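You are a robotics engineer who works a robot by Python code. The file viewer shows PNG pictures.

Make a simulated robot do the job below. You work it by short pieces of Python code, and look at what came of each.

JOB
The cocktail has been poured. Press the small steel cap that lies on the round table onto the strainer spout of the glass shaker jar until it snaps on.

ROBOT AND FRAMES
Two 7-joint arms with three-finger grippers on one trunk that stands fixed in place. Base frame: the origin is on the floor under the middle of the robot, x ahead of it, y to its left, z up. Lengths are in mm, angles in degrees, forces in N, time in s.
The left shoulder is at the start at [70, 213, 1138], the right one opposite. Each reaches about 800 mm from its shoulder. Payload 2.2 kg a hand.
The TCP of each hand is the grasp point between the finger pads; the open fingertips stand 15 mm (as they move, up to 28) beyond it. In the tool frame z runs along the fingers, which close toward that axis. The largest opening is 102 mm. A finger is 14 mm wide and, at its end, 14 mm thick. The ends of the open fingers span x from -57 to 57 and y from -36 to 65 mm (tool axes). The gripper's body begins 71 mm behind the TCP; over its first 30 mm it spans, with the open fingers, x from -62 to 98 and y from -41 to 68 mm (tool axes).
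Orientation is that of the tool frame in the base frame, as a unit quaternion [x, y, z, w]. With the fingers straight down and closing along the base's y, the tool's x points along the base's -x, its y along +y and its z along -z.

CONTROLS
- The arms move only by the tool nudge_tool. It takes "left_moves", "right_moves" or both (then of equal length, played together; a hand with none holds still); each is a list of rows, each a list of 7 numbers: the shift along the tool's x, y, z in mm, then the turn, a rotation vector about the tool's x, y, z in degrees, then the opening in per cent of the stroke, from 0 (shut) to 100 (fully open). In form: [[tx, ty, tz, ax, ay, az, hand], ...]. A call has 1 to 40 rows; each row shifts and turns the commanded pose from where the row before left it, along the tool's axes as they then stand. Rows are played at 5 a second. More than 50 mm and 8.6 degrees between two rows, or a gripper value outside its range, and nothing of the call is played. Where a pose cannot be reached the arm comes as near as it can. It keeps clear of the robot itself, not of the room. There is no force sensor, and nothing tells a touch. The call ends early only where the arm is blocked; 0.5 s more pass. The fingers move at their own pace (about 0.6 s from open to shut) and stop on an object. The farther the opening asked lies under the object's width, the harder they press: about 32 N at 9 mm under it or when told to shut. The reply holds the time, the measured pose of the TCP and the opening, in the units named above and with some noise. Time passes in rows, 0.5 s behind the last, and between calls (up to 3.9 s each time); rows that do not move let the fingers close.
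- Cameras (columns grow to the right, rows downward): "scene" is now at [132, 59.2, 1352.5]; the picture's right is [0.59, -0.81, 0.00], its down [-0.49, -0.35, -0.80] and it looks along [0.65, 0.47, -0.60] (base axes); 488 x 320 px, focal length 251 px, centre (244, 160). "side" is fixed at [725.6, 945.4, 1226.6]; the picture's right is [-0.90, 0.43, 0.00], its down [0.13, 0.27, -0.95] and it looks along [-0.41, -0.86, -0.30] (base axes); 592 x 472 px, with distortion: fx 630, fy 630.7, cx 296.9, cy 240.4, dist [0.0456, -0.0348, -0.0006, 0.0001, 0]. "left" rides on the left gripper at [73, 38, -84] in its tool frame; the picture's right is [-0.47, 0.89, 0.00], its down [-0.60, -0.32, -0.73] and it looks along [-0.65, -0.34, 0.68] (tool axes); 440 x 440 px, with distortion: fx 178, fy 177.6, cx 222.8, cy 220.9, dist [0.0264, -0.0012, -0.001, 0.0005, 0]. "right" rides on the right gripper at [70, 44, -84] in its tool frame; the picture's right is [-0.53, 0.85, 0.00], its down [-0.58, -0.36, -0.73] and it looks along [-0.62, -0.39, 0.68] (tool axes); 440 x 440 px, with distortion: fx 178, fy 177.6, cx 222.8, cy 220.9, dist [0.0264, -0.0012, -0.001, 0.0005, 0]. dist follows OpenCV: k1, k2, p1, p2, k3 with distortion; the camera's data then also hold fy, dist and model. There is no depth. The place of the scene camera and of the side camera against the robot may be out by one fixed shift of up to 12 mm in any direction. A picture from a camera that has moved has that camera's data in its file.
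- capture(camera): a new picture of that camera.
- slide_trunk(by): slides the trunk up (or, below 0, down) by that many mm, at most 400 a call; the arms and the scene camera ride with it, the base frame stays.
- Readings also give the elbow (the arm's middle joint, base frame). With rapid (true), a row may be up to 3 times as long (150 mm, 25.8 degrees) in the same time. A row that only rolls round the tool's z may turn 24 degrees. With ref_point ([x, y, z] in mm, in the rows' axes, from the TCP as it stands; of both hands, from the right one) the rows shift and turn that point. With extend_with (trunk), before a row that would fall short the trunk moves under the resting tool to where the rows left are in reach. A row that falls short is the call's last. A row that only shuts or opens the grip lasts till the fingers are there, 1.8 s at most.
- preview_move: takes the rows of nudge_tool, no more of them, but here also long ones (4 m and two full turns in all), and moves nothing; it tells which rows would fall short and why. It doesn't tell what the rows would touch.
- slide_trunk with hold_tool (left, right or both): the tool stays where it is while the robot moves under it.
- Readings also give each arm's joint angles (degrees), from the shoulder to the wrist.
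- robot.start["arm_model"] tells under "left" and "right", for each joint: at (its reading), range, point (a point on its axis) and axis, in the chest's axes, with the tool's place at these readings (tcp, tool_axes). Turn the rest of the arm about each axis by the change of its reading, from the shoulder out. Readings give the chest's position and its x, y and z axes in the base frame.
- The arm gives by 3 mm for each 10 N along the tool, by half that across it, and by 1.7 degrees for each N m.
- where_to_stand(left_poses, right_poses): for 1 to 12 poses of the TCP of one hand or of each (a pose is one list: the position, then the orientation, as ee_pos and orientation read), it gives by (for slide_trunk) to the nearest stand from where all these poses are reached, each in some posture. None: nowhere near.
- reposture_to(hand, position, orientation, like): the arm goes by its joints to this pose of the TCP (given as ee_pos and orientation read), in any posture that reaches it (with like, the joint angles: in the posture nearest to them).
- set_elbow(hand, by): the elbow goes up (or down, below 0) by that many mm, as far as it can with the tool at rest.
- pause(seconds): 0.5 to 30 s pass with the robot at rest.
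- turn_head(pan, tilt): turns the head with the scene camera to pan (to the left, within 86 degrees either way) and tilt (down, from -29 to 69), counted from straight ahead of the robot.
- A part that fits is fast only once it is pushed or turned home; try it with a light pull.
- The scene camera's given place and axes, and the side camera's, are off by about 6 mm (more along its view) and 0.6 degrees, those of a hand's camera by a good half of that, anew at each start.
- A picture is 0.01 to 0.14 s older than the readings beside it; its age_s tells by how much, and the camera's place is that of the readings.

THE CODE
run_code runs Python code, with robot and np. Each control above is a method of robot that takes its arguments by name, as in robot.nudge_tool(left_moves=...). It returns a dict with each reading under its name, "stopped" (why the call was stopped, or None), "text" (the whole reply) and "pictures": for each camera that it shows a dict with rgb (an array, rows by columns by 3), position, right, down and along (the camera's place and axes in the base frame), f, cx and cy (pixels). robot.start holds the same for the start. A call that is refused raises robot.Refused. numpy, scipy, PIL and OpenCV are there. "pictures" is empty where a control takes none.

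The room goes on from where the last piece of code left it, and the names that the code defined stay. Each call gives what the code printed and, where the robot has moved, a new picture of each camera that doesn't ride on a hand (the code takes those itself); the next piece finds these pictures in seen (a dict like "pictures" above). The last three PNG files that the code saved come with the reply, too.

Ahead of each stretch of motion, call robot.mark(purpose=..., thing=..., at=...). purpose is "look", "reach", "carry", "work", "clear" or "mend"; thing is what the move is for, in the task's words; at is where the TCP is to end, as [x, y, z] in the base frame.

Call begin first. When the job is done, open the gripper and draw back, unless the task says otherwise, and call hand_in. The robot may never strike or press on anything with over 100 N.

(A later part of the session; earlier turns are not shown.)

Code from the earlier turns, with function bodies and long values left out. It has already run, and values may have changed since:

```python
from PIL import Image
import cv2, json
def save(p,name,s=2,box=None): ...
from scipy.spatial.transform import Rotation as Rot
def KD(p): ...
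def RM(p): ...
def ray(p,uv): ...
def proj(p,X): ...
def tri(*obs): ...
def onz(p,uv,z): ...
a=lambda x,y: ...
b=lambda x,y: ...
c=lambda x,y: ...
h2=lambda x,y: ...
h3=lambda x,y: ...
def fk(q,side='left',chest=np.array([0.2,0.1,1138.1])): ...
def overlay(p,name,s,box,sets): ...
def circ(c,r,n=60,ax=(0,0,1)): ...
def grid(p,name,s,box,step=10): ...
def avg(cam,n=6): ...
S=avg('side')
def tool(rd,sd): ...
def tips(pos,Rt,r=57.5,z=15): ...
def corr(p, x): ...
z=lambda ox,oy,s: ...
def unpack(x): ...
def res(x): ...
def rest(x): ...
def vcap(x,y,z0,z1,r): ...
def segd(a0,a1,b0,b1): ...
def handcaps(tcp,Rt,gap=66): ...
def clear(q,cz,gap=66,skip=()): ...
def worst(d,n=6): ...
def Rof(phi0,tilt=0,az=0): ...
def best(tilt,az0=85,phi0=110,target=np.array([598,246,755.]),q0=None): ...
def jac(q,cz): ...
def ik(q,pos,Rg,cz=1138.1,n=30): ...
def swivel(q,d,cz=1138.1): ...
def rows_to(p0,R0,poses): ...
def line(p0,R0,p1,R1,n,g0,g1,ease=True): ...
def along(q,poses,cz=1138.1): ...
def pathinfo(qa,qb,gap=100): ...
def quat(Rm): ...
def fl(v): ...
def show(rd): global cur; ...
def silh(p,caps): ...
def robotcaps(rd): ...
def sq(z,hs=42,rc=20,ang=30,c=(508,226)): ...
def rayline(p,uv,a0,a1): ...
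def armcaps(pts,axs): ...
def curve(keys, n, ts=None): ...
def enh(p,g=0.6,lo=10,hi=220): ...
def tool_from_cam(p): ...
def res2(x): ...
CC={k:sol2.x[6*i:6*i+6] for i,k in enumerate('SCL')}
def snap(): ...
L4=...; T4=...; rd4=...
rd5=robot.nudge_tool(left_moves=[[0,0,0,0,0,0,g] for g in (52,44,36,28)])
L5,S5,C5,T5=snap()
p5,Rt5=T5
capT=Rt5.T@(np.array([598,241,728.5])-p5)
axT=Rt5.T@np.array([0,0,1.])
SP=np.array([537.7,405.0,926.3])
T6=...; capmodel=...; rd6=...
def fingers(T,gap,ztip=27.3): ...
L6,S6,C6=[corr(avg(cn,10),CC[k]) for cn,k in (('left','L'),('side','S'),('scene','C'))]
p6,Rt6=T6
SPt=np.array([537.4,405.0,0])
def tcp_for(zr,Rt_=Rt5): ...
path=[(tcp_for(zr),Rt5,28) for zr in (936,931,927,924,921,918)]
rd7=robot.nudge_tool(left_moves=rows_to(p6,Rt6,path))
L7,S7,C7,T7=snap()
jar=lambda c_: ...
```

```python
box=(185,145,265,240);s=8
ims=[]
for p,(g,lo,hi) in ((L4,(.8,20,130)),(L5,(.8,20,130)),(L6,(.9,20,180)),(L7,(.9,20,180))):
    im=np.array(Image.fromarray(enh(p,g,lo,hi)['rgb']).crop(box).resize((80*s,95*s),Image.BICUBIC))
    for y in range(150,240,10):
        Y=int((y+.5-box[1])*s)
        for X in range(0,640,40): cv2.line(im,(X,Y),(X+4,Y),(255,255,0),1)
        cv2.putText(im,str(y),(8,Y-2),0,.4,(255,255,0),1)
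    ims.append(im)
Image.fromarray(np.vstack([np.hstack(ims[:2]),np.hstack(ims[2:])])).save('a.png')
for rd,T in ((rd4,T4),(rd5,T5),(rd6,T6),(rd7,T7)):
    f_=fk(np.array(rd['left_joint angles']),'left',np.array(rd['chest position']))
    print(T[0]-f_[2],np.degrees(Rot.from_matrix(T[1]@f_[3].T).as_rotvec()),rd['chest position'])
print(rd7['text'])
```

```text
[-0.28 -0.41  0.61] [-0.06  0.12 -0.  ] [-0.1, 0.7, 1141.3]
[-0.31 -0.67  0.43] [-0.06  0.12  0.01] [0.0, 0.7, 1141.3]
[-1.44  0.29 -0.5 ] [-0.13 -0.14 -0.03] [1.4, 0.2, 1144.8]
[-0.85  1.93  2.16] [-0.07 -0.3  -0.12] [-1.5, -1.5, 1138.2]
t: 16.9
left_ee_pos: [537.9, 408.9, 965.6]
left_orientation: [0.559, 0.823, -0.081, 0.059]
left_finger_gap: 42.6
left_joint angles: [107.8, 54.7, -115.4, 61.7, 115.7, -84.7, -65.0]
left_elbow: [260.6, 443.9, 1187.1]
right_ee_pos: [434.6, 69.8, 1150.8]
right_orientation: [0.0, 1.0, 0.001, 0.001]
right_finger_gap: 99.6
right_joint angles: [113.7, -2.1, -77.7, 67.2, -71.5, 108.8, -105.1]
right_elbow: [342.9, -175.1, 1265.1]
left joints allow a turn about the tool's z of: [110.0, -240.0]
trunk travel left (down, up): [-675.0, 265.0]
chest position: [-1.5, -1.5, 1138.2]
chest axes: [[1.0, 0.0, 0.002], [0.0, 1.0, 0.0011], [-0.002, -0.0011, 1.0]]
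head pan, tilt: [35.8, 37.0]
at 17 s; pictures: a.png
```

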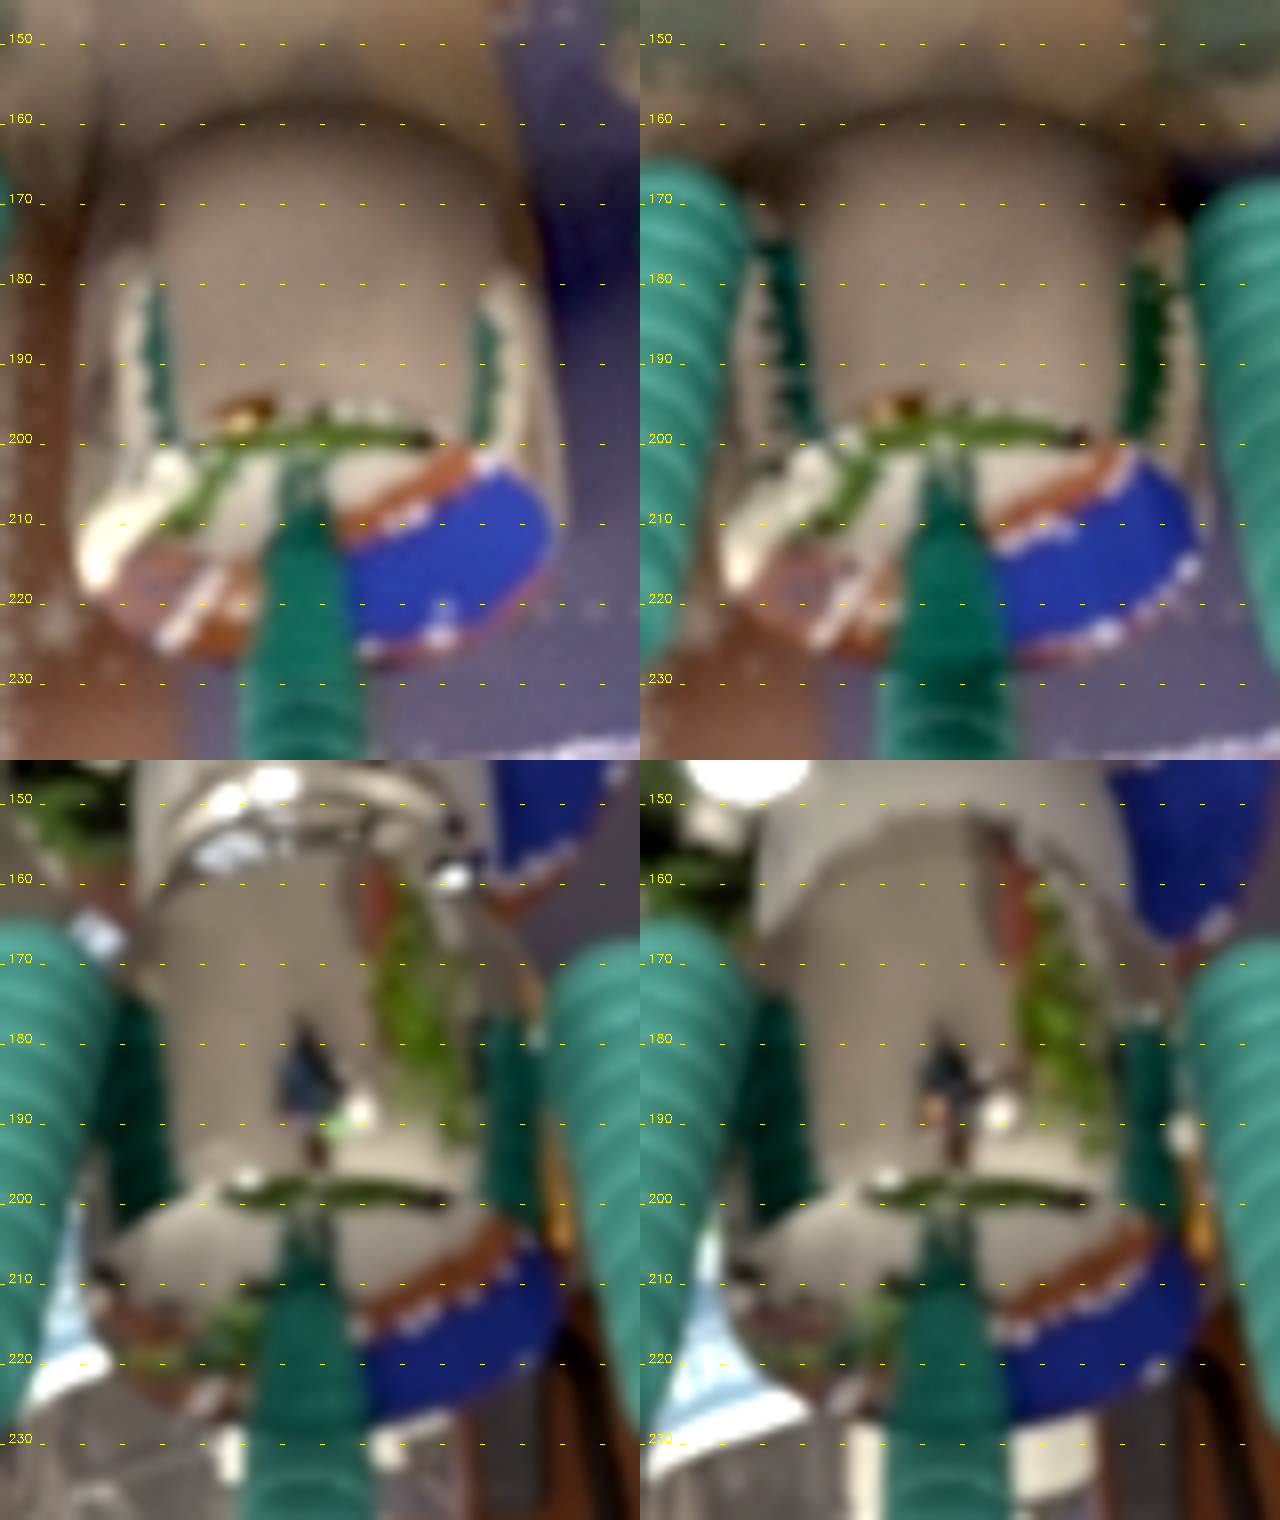

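```python
np.set_printoptions(precision=2)
def pose_rim(dx,dy,zr,th):
    Rr_=Rot.from_rotvec([-np.radians(th),0,0]).as_matrix()@Rt5
    return (SPt+[dx,dy,zr]-Rr_@capT,Rr_,28)
cmd=pose_rim(0,0,918,0)
path=[pose_rim(0,0,925,0),pose_rim(0,0,930,0),pose_rim(-.2,1.8,931.5,3),pose_rim(-.3,3.5,931,6)]
print(path[-1][1]@axT)
robot.mark(purpose='mend',thing='small steel cap',at=fl(path[-1][0]))
rd8=robot.nudge_tool(left_moves=rows_to(cmd[0],cmd[1],path));show(rd8);cmd=path[-1]
L8,S8,C8,T8=snap();print(T8[0],'rim',T8[0]+T8[1]@capT,T8[1]@axT)
def pics(Lx,Sx,Tx):
    overlay(enh(Lx,.9,10,240),'a.png',6,(140,80,310,260),[(jar(SP),(255,255,0))]+capmodel(Tx,capT,axT)[:1])
    overlay(enh(Sx,.9,10,240),'b.png',9,(180,300,295,430),[(jar(SP),(255,255,0))]+capmodel(Tx,capT,axT)[:1])
pics(L8,S8,T8)
```

```text
[0.   0.1  0.99]
stopped None t 18.3 pos [536.8, 415.8, 966.9] gap 42.6 q [ 105.4   55.  -112.5   55.5  120.4  -87.7  -70.7] elbow [262.0, 444.6, 1178.7] cz 1139.1
z axis [-0.002, -0.302, -0.953] fk [537.49 416.08 968.6 ] [(('f2', 'spout'), 14), (('f0', 'spout'), 15), (('f1', 'spout'), 22), (('f2', 'lid'), 30), (('f0', 'lid'), 32), (('f1', 'lid'), 41)]
[536.06 417.8  966.33] rim [535.68 409.84 930.05] [-0.    0.1   0.99]
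at 18 s; pictures: scene, side, a.png, b.png
```

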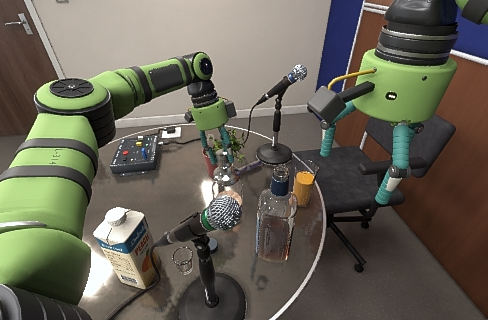

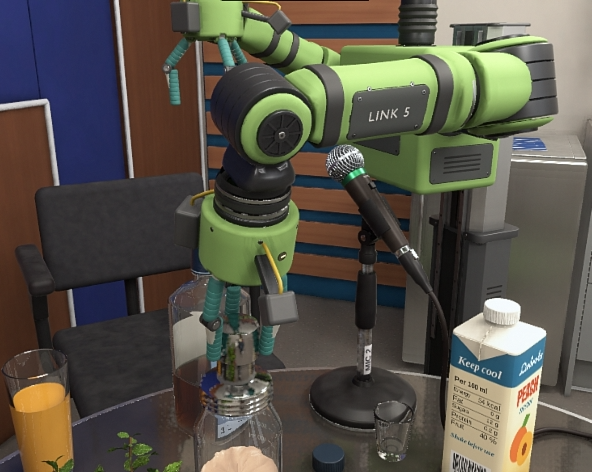

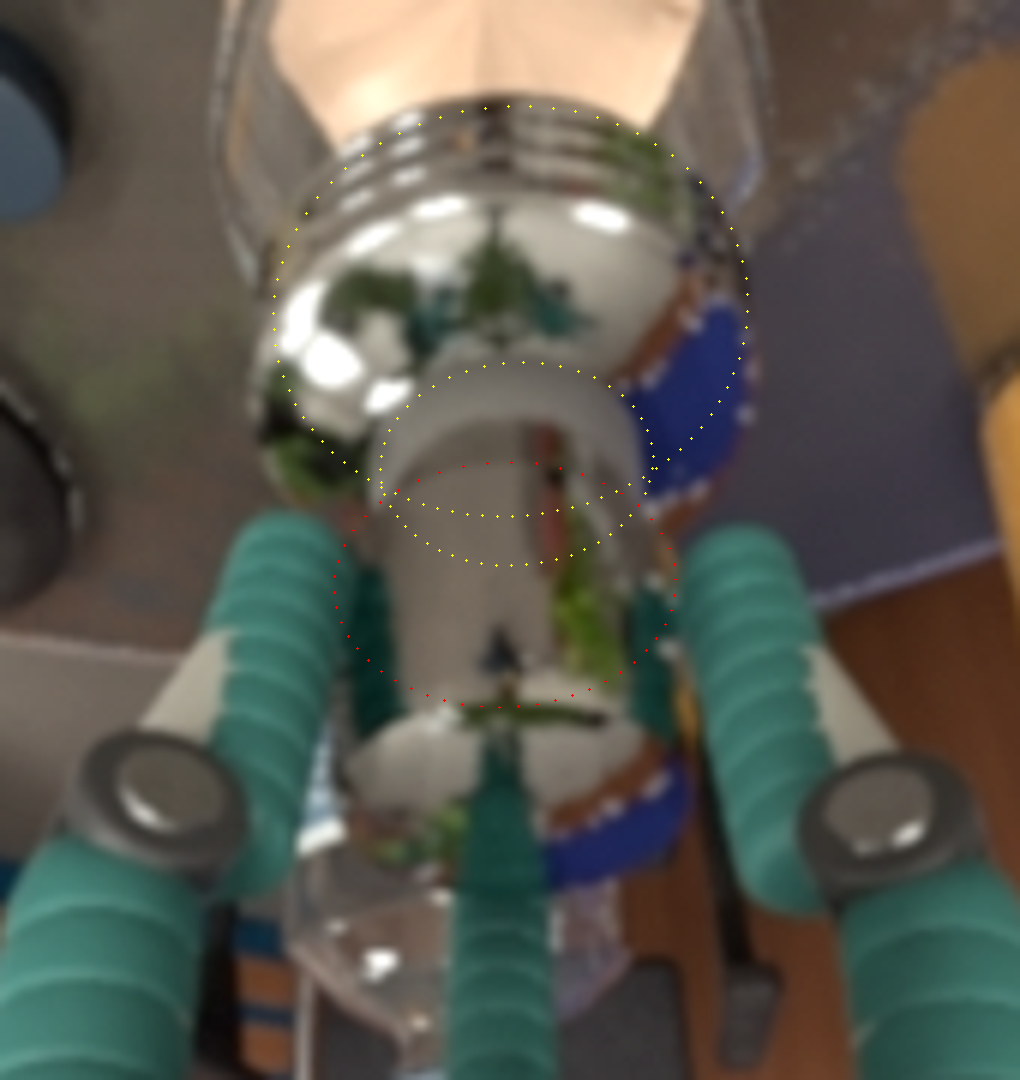

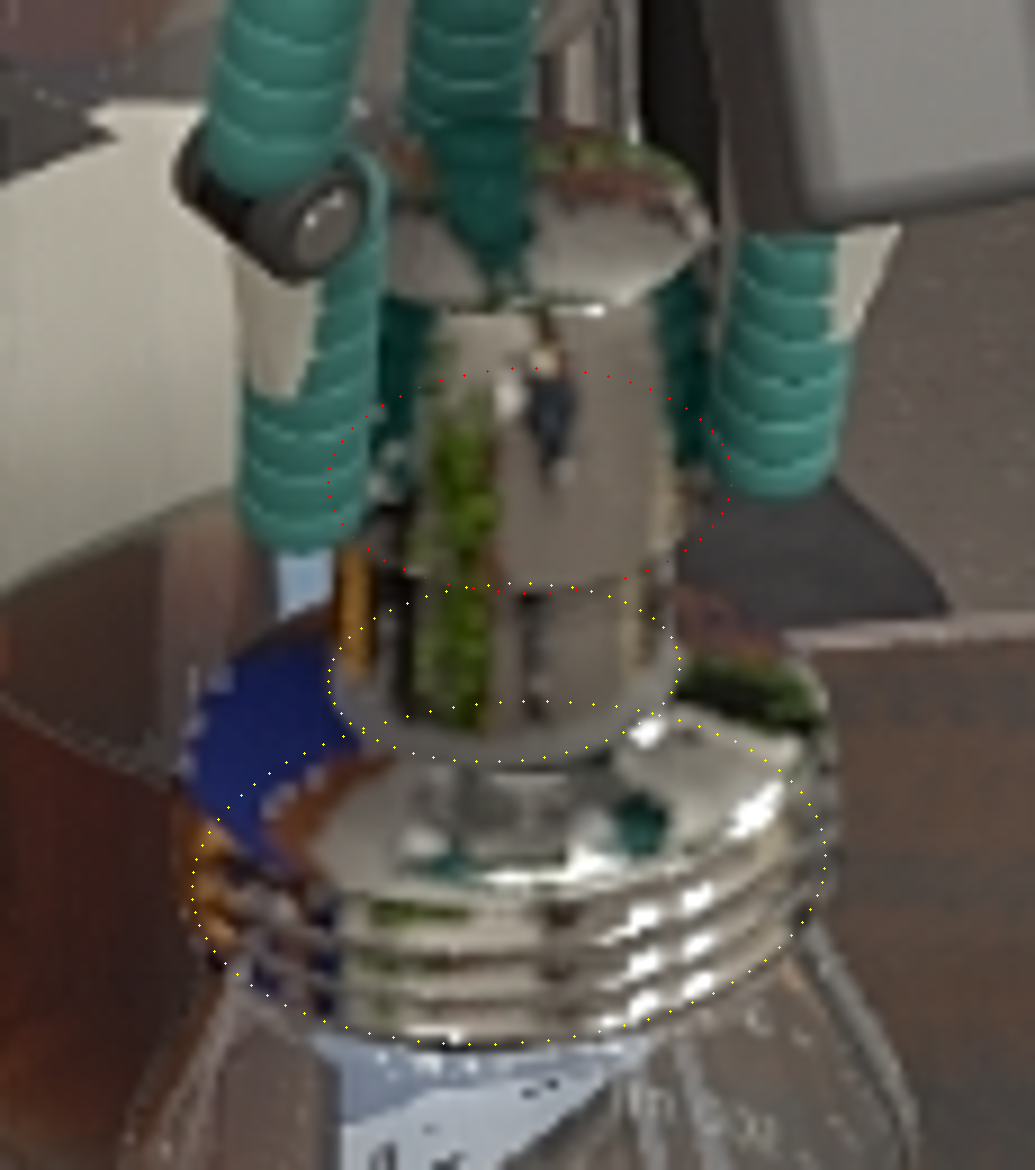

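```python
path=[pose_rim(*v) for v in [(-.3,3.5,928.3,6),(-.3,3.0,926.5,6),(-.3,1.9,925.6,6),(-.3,.8,924.8,6),(-.3,-.2,924,5.5),(-.3,0,923,4),(-.3,.4,922,2),(-.3,.8,921,0)]]
robot.mark(purpose='mend',thing='small steel cap',at=fl(path[-1][0]))
rd9=robot.nudge_tool(left_moves=rows_to(cmd[0],cmd[1],path));show(rd9);cmd=path[-1]
L9,S9,C9,T9=snap();print(T9[0],'rim',T9[0]+T9[1]@capT,T9[1]@axT,rd9['chest axes'])
pics(L9,S9,T9)
```

```text
stopped None t 20.5 pos [537.4, 410.6, 959.9] gap 40.6 q [ 106.6   55.1 -113.9   61.7  114.9  -85.   -64.9] elbow [259.8, 444.9, 1182.3] cz 1139.1
z axis [-0.002, -0.203, -0.979] fk [537.61 409.83 959.83] [(('f2', 'spout'), 6), (('f0', 'spout'), 8), (('f1', 'spout'), 14), (('f2', 'lid'), 22), (('f0', 'lid'), 24), (('f1', 'lid'), 31)]
[537.59 410.03 958.85] rim [537.3  405.92 921.93] [-0. -0.  1.] [[1.0, 0.0, 0.0004], [0.0, 1.0, 0.0001], [-0.0004, -0.0001, 1.0]]
at 21 s; pictures: scene, side, a.png, b.png
```

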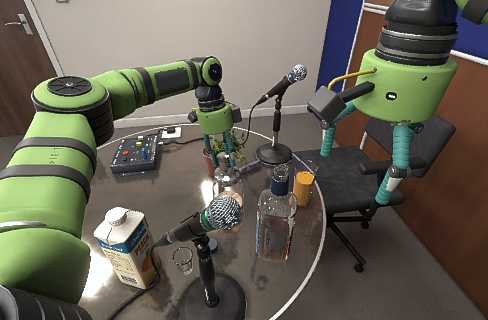

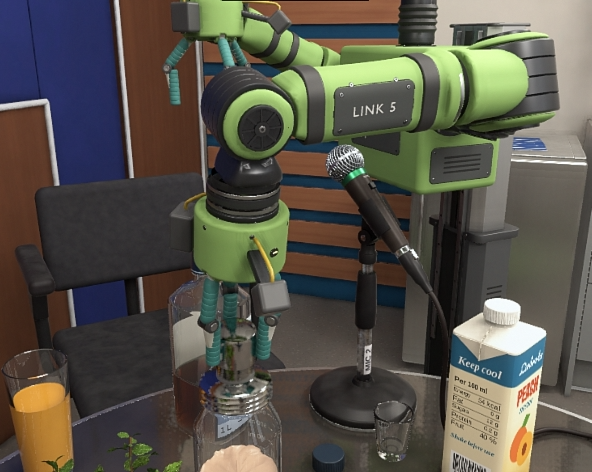

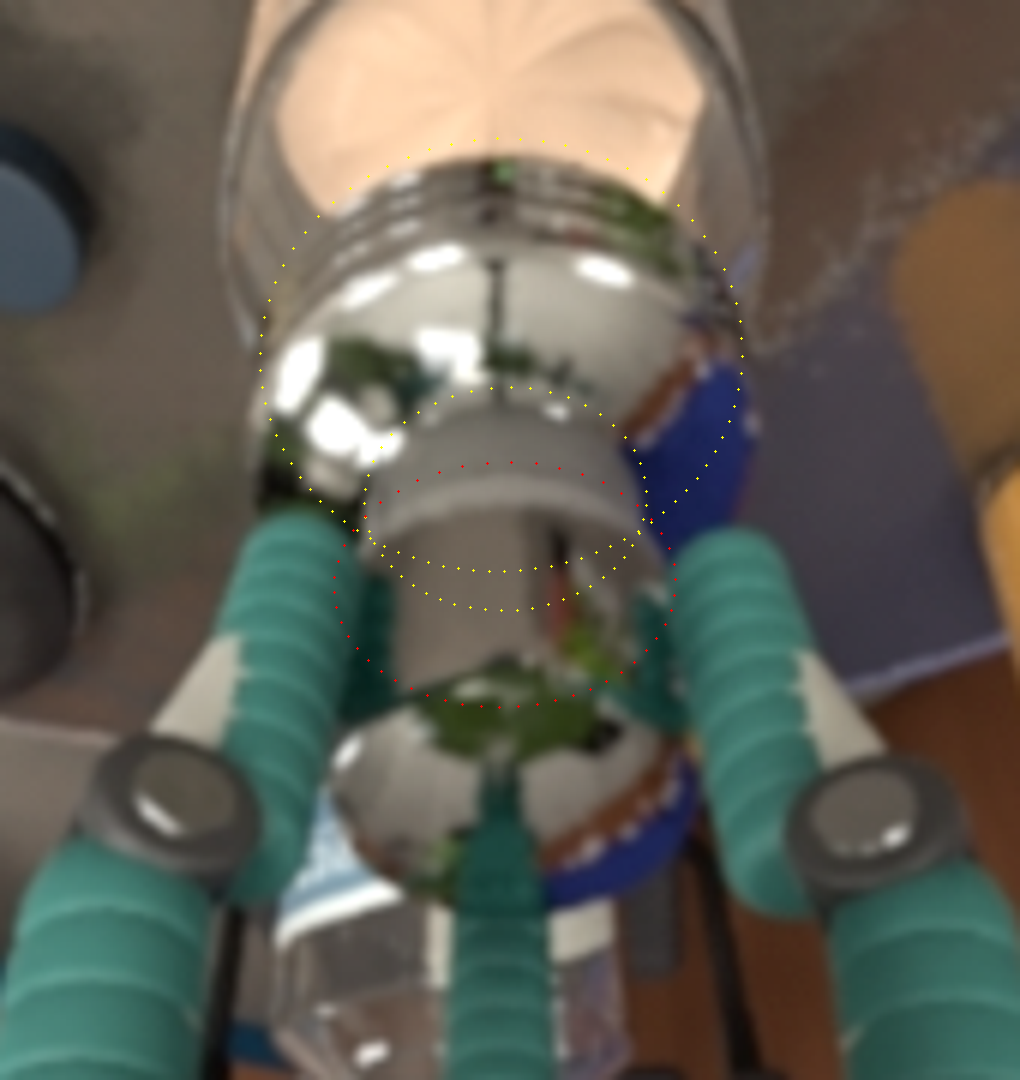

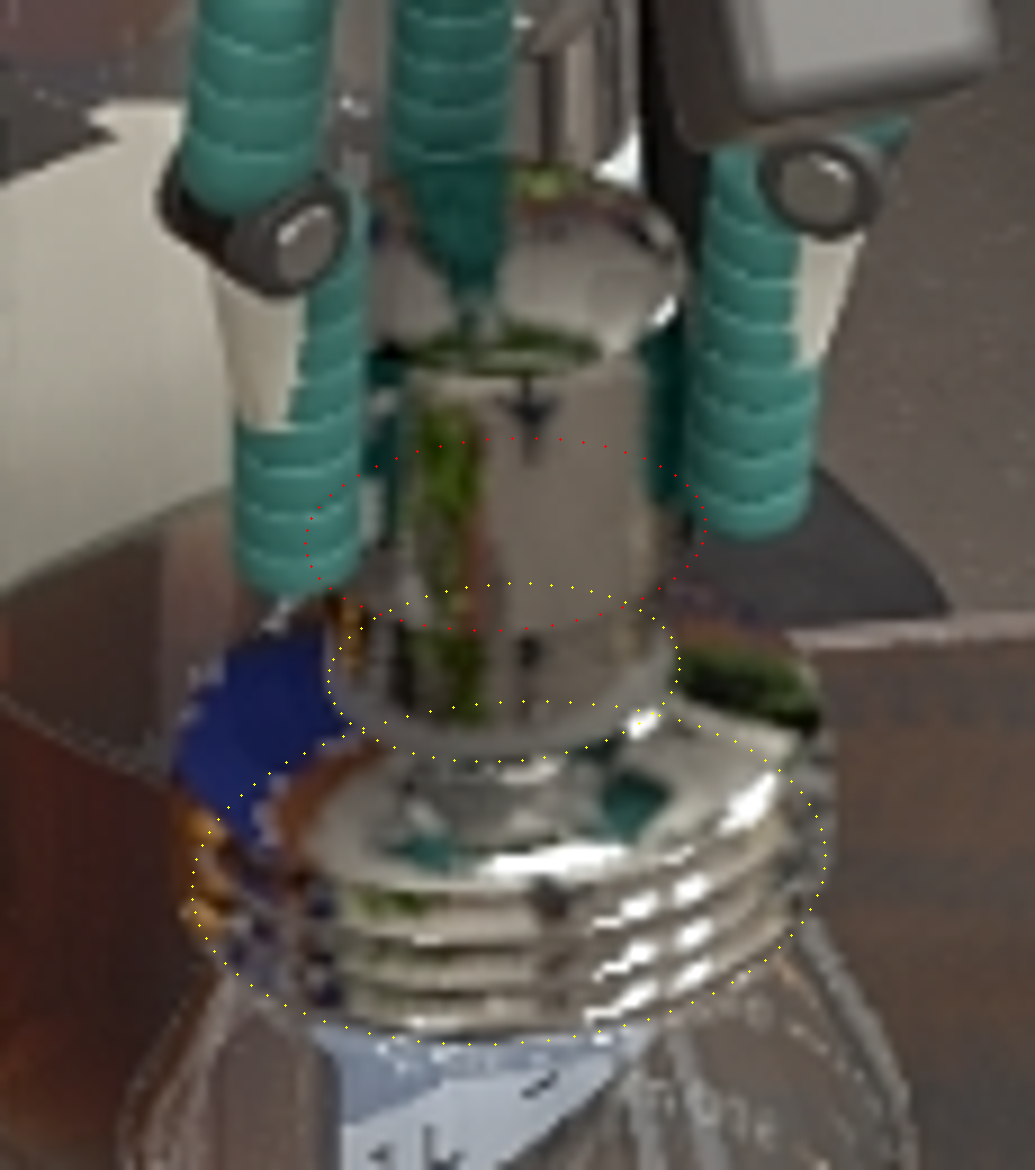

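```python
L9,S9,C9=[corr(avg(cn,10),CC[k]) for cn,k in (('left','L'),('side','S'),('scene','C'))]
def capm(T,cT_,aT_):
    c_=T[0]+T[1]@cT_;a_=T[1]@aT_
    return [(circ(c_,21.8,60,ax=a_),(255,0,0)),(np.vstack([circ(c_+28*a_,20.3,60,ax=a_),circ(c_+31.5*a_,17.5,60,ax=a_)]),(0,255,255))]
def two(n,*items):
    ims=[]
    for p,s_,box,sets in items:
        overlay(p,'tmp.jpg',s_,box,sets);ims.append(np.array(Image.open('tmp.jpg')))
    Image.fromarray(np.hstack(ims)).save(n)
cT2=np.array([0,0,37.]);aT2=np.array([0,0,-1.])
two('a.png',(enh(L6,.9,20,200),9,(185,135,265,240),capm(T6,capT,axT)),(enh(L9,.9,20,200),9,(185,135,265,240),capm(T9,cT2,aT2)))
two('b.png',(enh(S6,.9,10,220),11,(205,295,270,390),capm(T6,capT,axT)),(enh(S9,.9,10,220),11,(205,295,270,390),capm(T9,cT2,aT2)))
two('c.png',(enh(S7,.9,10,220),5,(170,372,300,472),[]),(enh(S9,.9,10,220),5,(170,372,300,472),[]))
def shift(A,Bm,box):
    g=lambda p:cv2.cvtColor(np.array(p['rgb'],np.uint8),cv2.COLOR_RGB2GRAY).astype(np.float32)
    x0,y0,x1,y1=box;W=np.array([[1,0,x0],[0,1,y0]],np.float32)
    cc,W=cv2.findTransformECC(g(A)[y0:y1,x0:x1],g(Bm),W,cv2.MOTION_TRANSLATION,(3,100,1e-5),None,1)
    return W[:,2]-[x0,y0],round(cc,2)
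for nm,box in (('lid',(205,398,268,418)),('liquid',(200,440,280,470)),('bottle',(190,212,225,250)),('carton',(480,295,525,330))):
    print(nm,[shift(S,Sx,box) for Sx in (S6,S7,S8,S9)])
```

```text
lid [(array([ 0.05, -0.08]), 0.98), (array([ 0.04, -0.09]), 0.97), (array([ 0.04, -0.08]), 0.96), (array([-0.58, -1.25]), 0.91)]
liquid [(array([-0.09,  0.35]), 0.99), (array([-0.08,  0.39]), 0.99), (array([-0.04,  0.41]), 0.99), (array([-0.61, -0.62]), 0.99)]
bottle [(array([-0.15,  5.62]), 0.36), (array([-0.9 ,  0.21]), 0.24), (array([ 5.03, 22.08]), 0.32), (array([-1.9 , -4.34]), 0.23)]
carton [(array([-0.  , -0.01]), 1.0), (array([ 0.  , -0.01]), 1.0), (array([ 0.01, -0.01]), 1.0), (array([-0.  , -0.01]), 1.0)]
at 21 s; pictures: a.png, b.png, c.png
```

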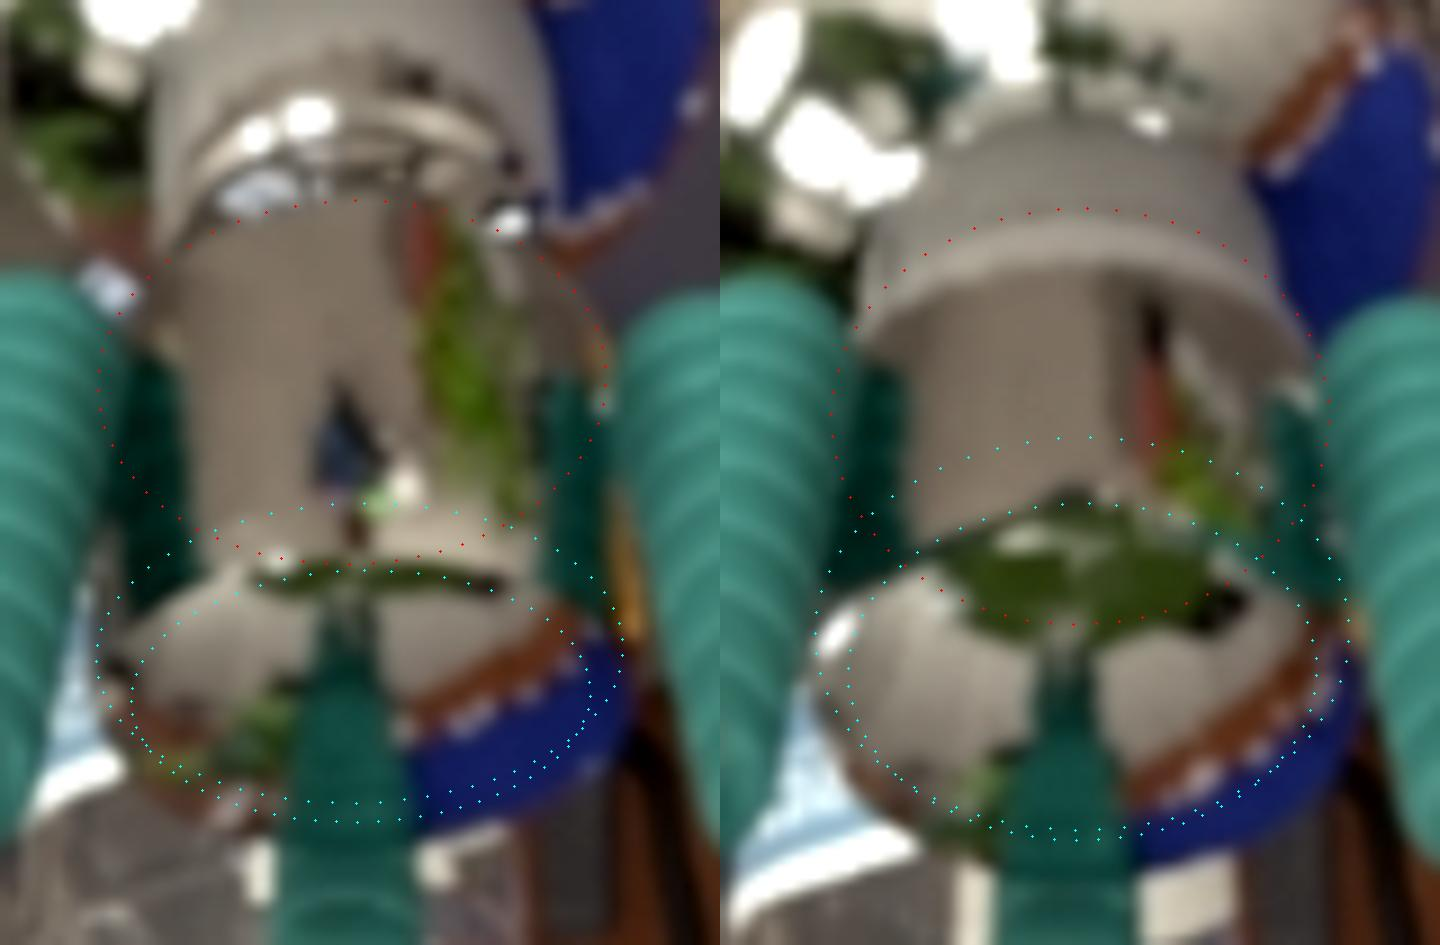

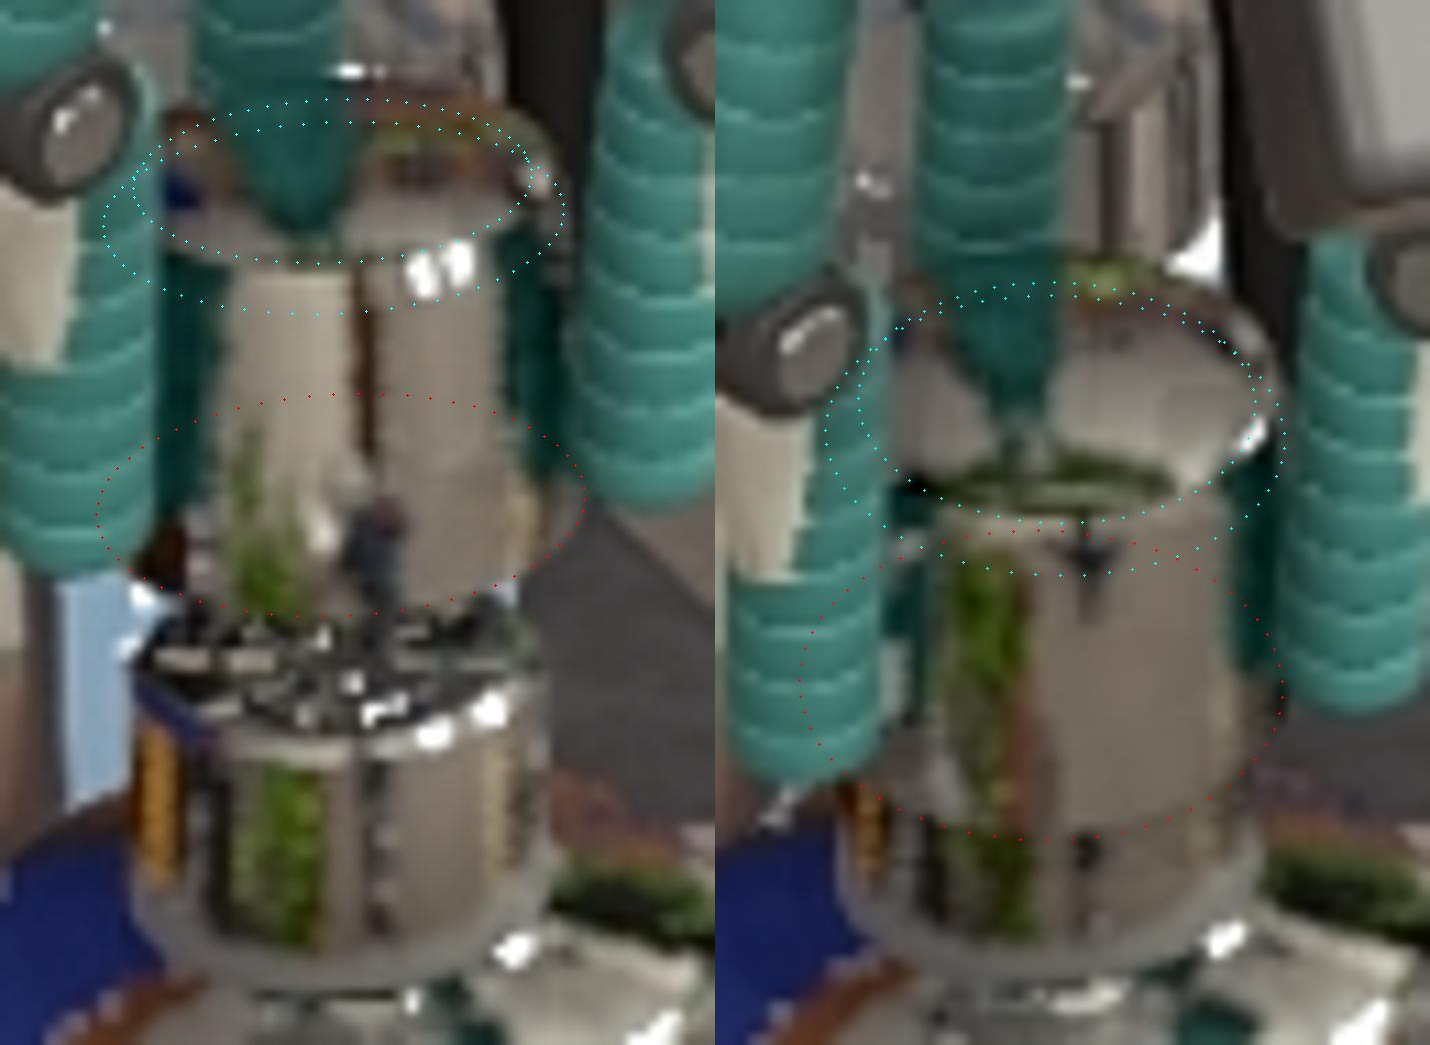

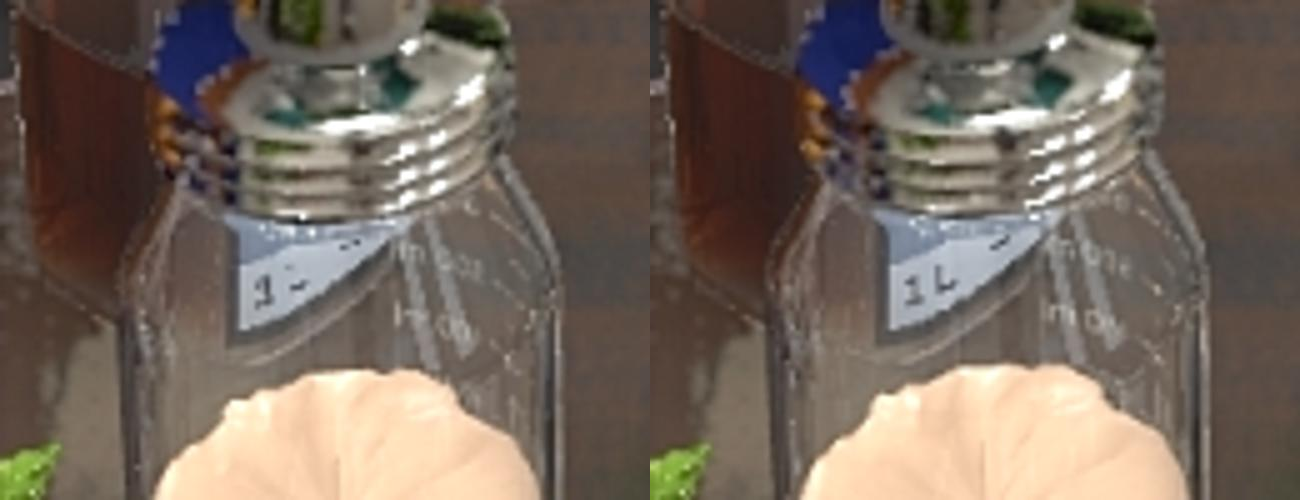

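```python
cT2=np.array([0,0,35.6])
c0=cmd[0]+cmd[1]@cT2;Ra=cmd[1];print(c0)
zax=Ra[:,2];rv=np.cross(zax,[0,0,-1]);rv=rv/np.linalg.norm(rv)*np.arccos(-zax[2])
Rv=Rot.from_rotvec(rv).as_matrix()@Ra
path=[]
for t,dy,dz in [(.15,-.1,.3),(.33,-.3,.3),(.5,-.5,0),(.67,-.6,-.4),(.84,-.6,-.9),(1,-.5,-1.5)]:
    Rr_=Rot.from_rotvec(rv*t).as_matrix()@Ra;path.append((c0+[0,dy,dz]-Rr_@cT2,Rr_,28))
rows=rows_to(cmd[0],cmd[1],path);print(robot.preview_move(left_moves=rows)['text'])
robot.mark(purpose='work',thing='small steel cap',at=fl(path[-1][0]))
rd10=robot.nudge_tool(left_moves=rows);show(rd10);cmd=path[-1];print('cmd',cmd[0])
L10,S10,C10,T10=snap();print(T10[0],'rim',T10[0]+T10[1]@cT2,rd10['chest axes'])
print('lid',shift(S,S10,(205,398,268,418)),shift(S,S10,(200,440,280,470)))
def pics(Lx,Sx,Tx):
    overlay(enh(Lx,.9,10,240),'a.png',6,(140,90,310,260),capm(Tx,cT2,aT2)[:1])
    overlay(enh(Sx,.9,10,240),'b.png',9,(180,300,295,430),[(jar(SP+[0,-2.3,0]),(255,255,0))]+capm(Tx,cT2,aT2)[:1])
pics(L10,S10,T10)
```

```text
[537.4  402.62 923.08]
every row is in reach
stopped None t 22.1 pos [538.8, 403.0, 958.6] gap 40.6 q [ 111.7   53.2 -119.9   71.2  106.   -82.8  -54.4] elbow [265.0, 438.8, 1198.5] cz 1137.9
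z axis [0.003, 0.001, -1.0] fk [538.46 402.26 958.68] [(('f2', 'spout'), 6), (('f0', 'spout'), 7), (('f1', 'spout'), 12), (('f2', 'lid'), 23), (('f0', 'lid'), 24), (('f1', 'lid'), 26)]
cmd [537.4  402.12 957.18]
[538.76 402.7  955.91] rim [538.82 402.73 920.31] [[1.0, 0.0, -0.0001], [0.0, 1.0, -0.0001], [0.0001, 0.0001, 1.0]]
lid (array([-0.9, -1.5]), 0.92) (array([-0.69, -0.8 ]), 0.99)
at 22 s; pictures: scene, side, a.png, b.png
```

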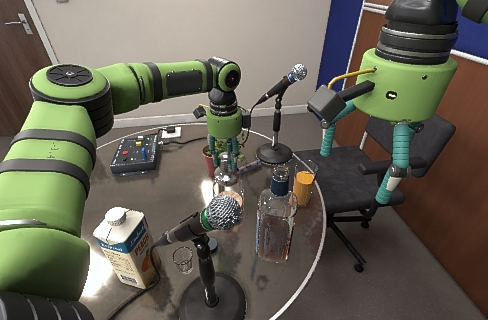

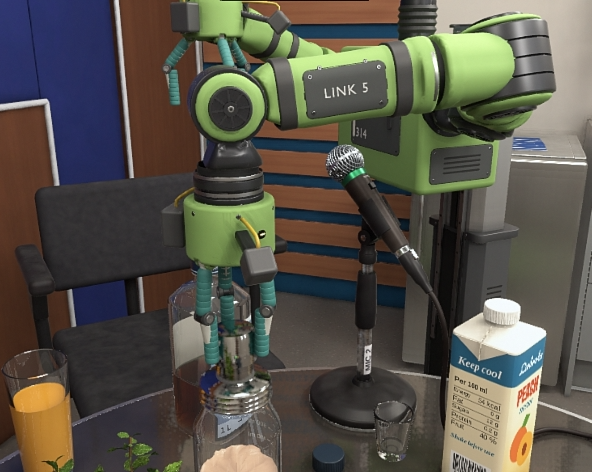

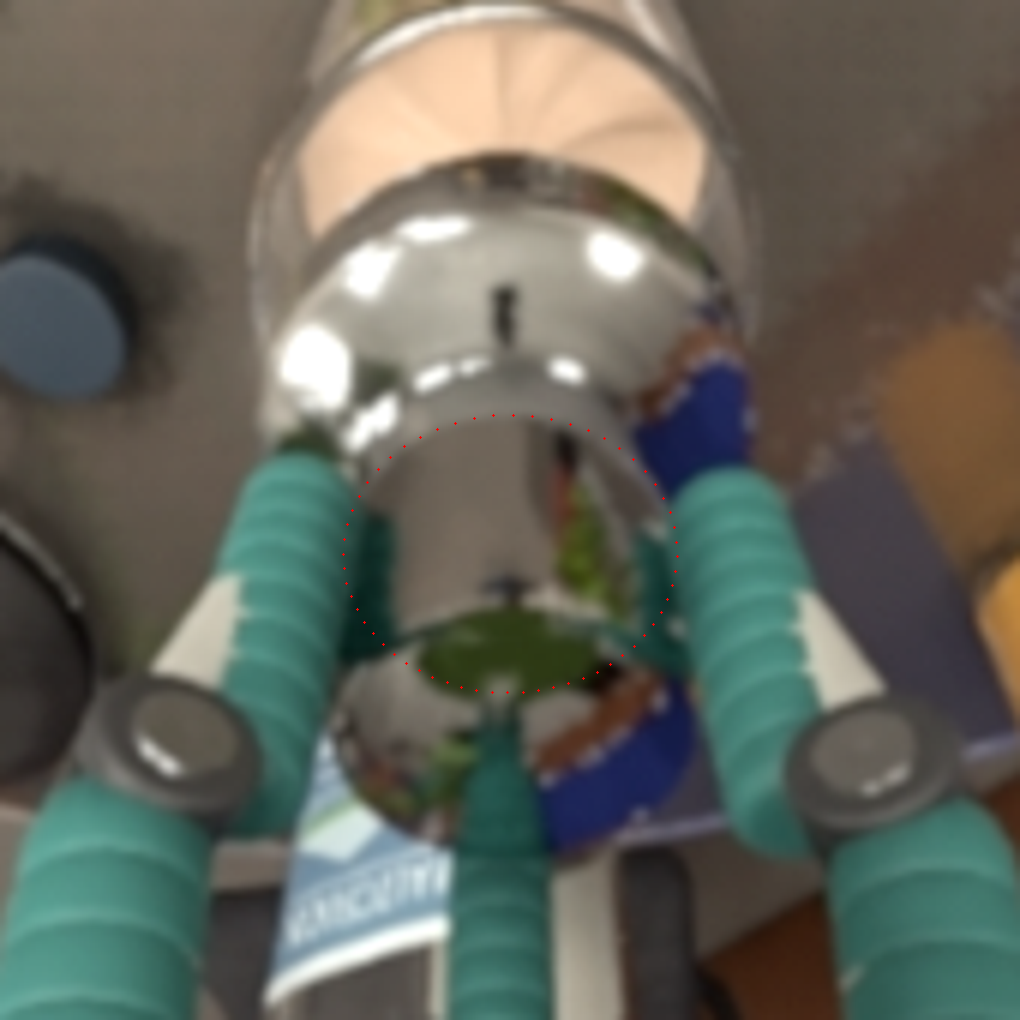

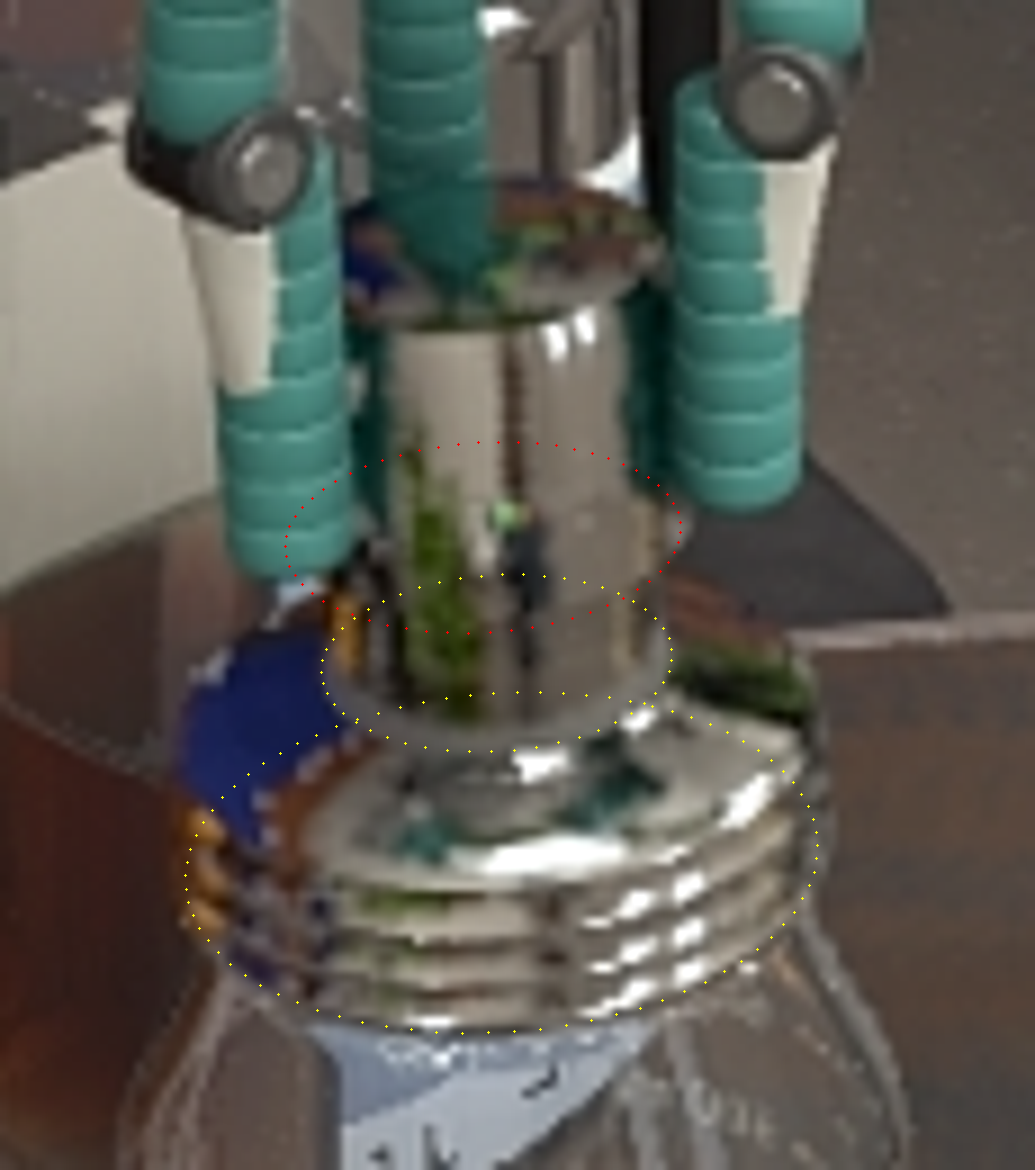

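```python
def down(ds,g=28):
    global cmd
    path=[(cmd[0]-[0,0,d],cmd[1],g) for d in np.cumsum(ds)]
    rows=rows_to(cmd[0],cmd[1],path);cmd=path[-1];return rows
rows=down([3,4,4,3,2,2])
robot.mark(purpose='work',thing='small steel cap',at=fl(cmd[0]))
rd11=robot.nudge_tool(left_moves=rows);show(rd11);print('cmd',cmd[0])
L11,S11,C11,T11=snap();print(T11[0],'rim',T11[0]+T11[1]@cT2,rd11['chest axes'])
print('lid',shift(S,S11,(205,398,268,418)),shift(S,S11,(200,440,280,470)))
pics(L11,S11,T11)
```

```text
stopped None t 23.6 pos [537.2, 403.0, 941.7] gap 40.6 q [ 109.6   53.6 -119.7   71.6  105.3  -80.7  -54.2] elbow [262.1, 439.3, 1189.9] cz 1137.9
z axis [0.006, 0.001, -1.0] fk [538.06 402.85 941.48] [(('f2', 'spout'), -4), (('f0', 'spout'), -2), (('f1', 'spout'), 3), (('f2', 'lid'), 8), (('f0', 'lid'), 8), (('f1', 'lid'), 11)]
cmd [537.4  402.12 939.18]
[538.23 401.59 940.68] rim [538.37 401.46 905.08] [[1.0, 0.0, 0.0003], [0.0, 1.0, -0.0001], [-0.0003, 0.0001, 1.0]]
lid (array([-0.89, -1.75]), 0.92) (array([-0.64, -0.85]), 0.99)
at 24 s; pictures: scene, side, a.png, b.png
```

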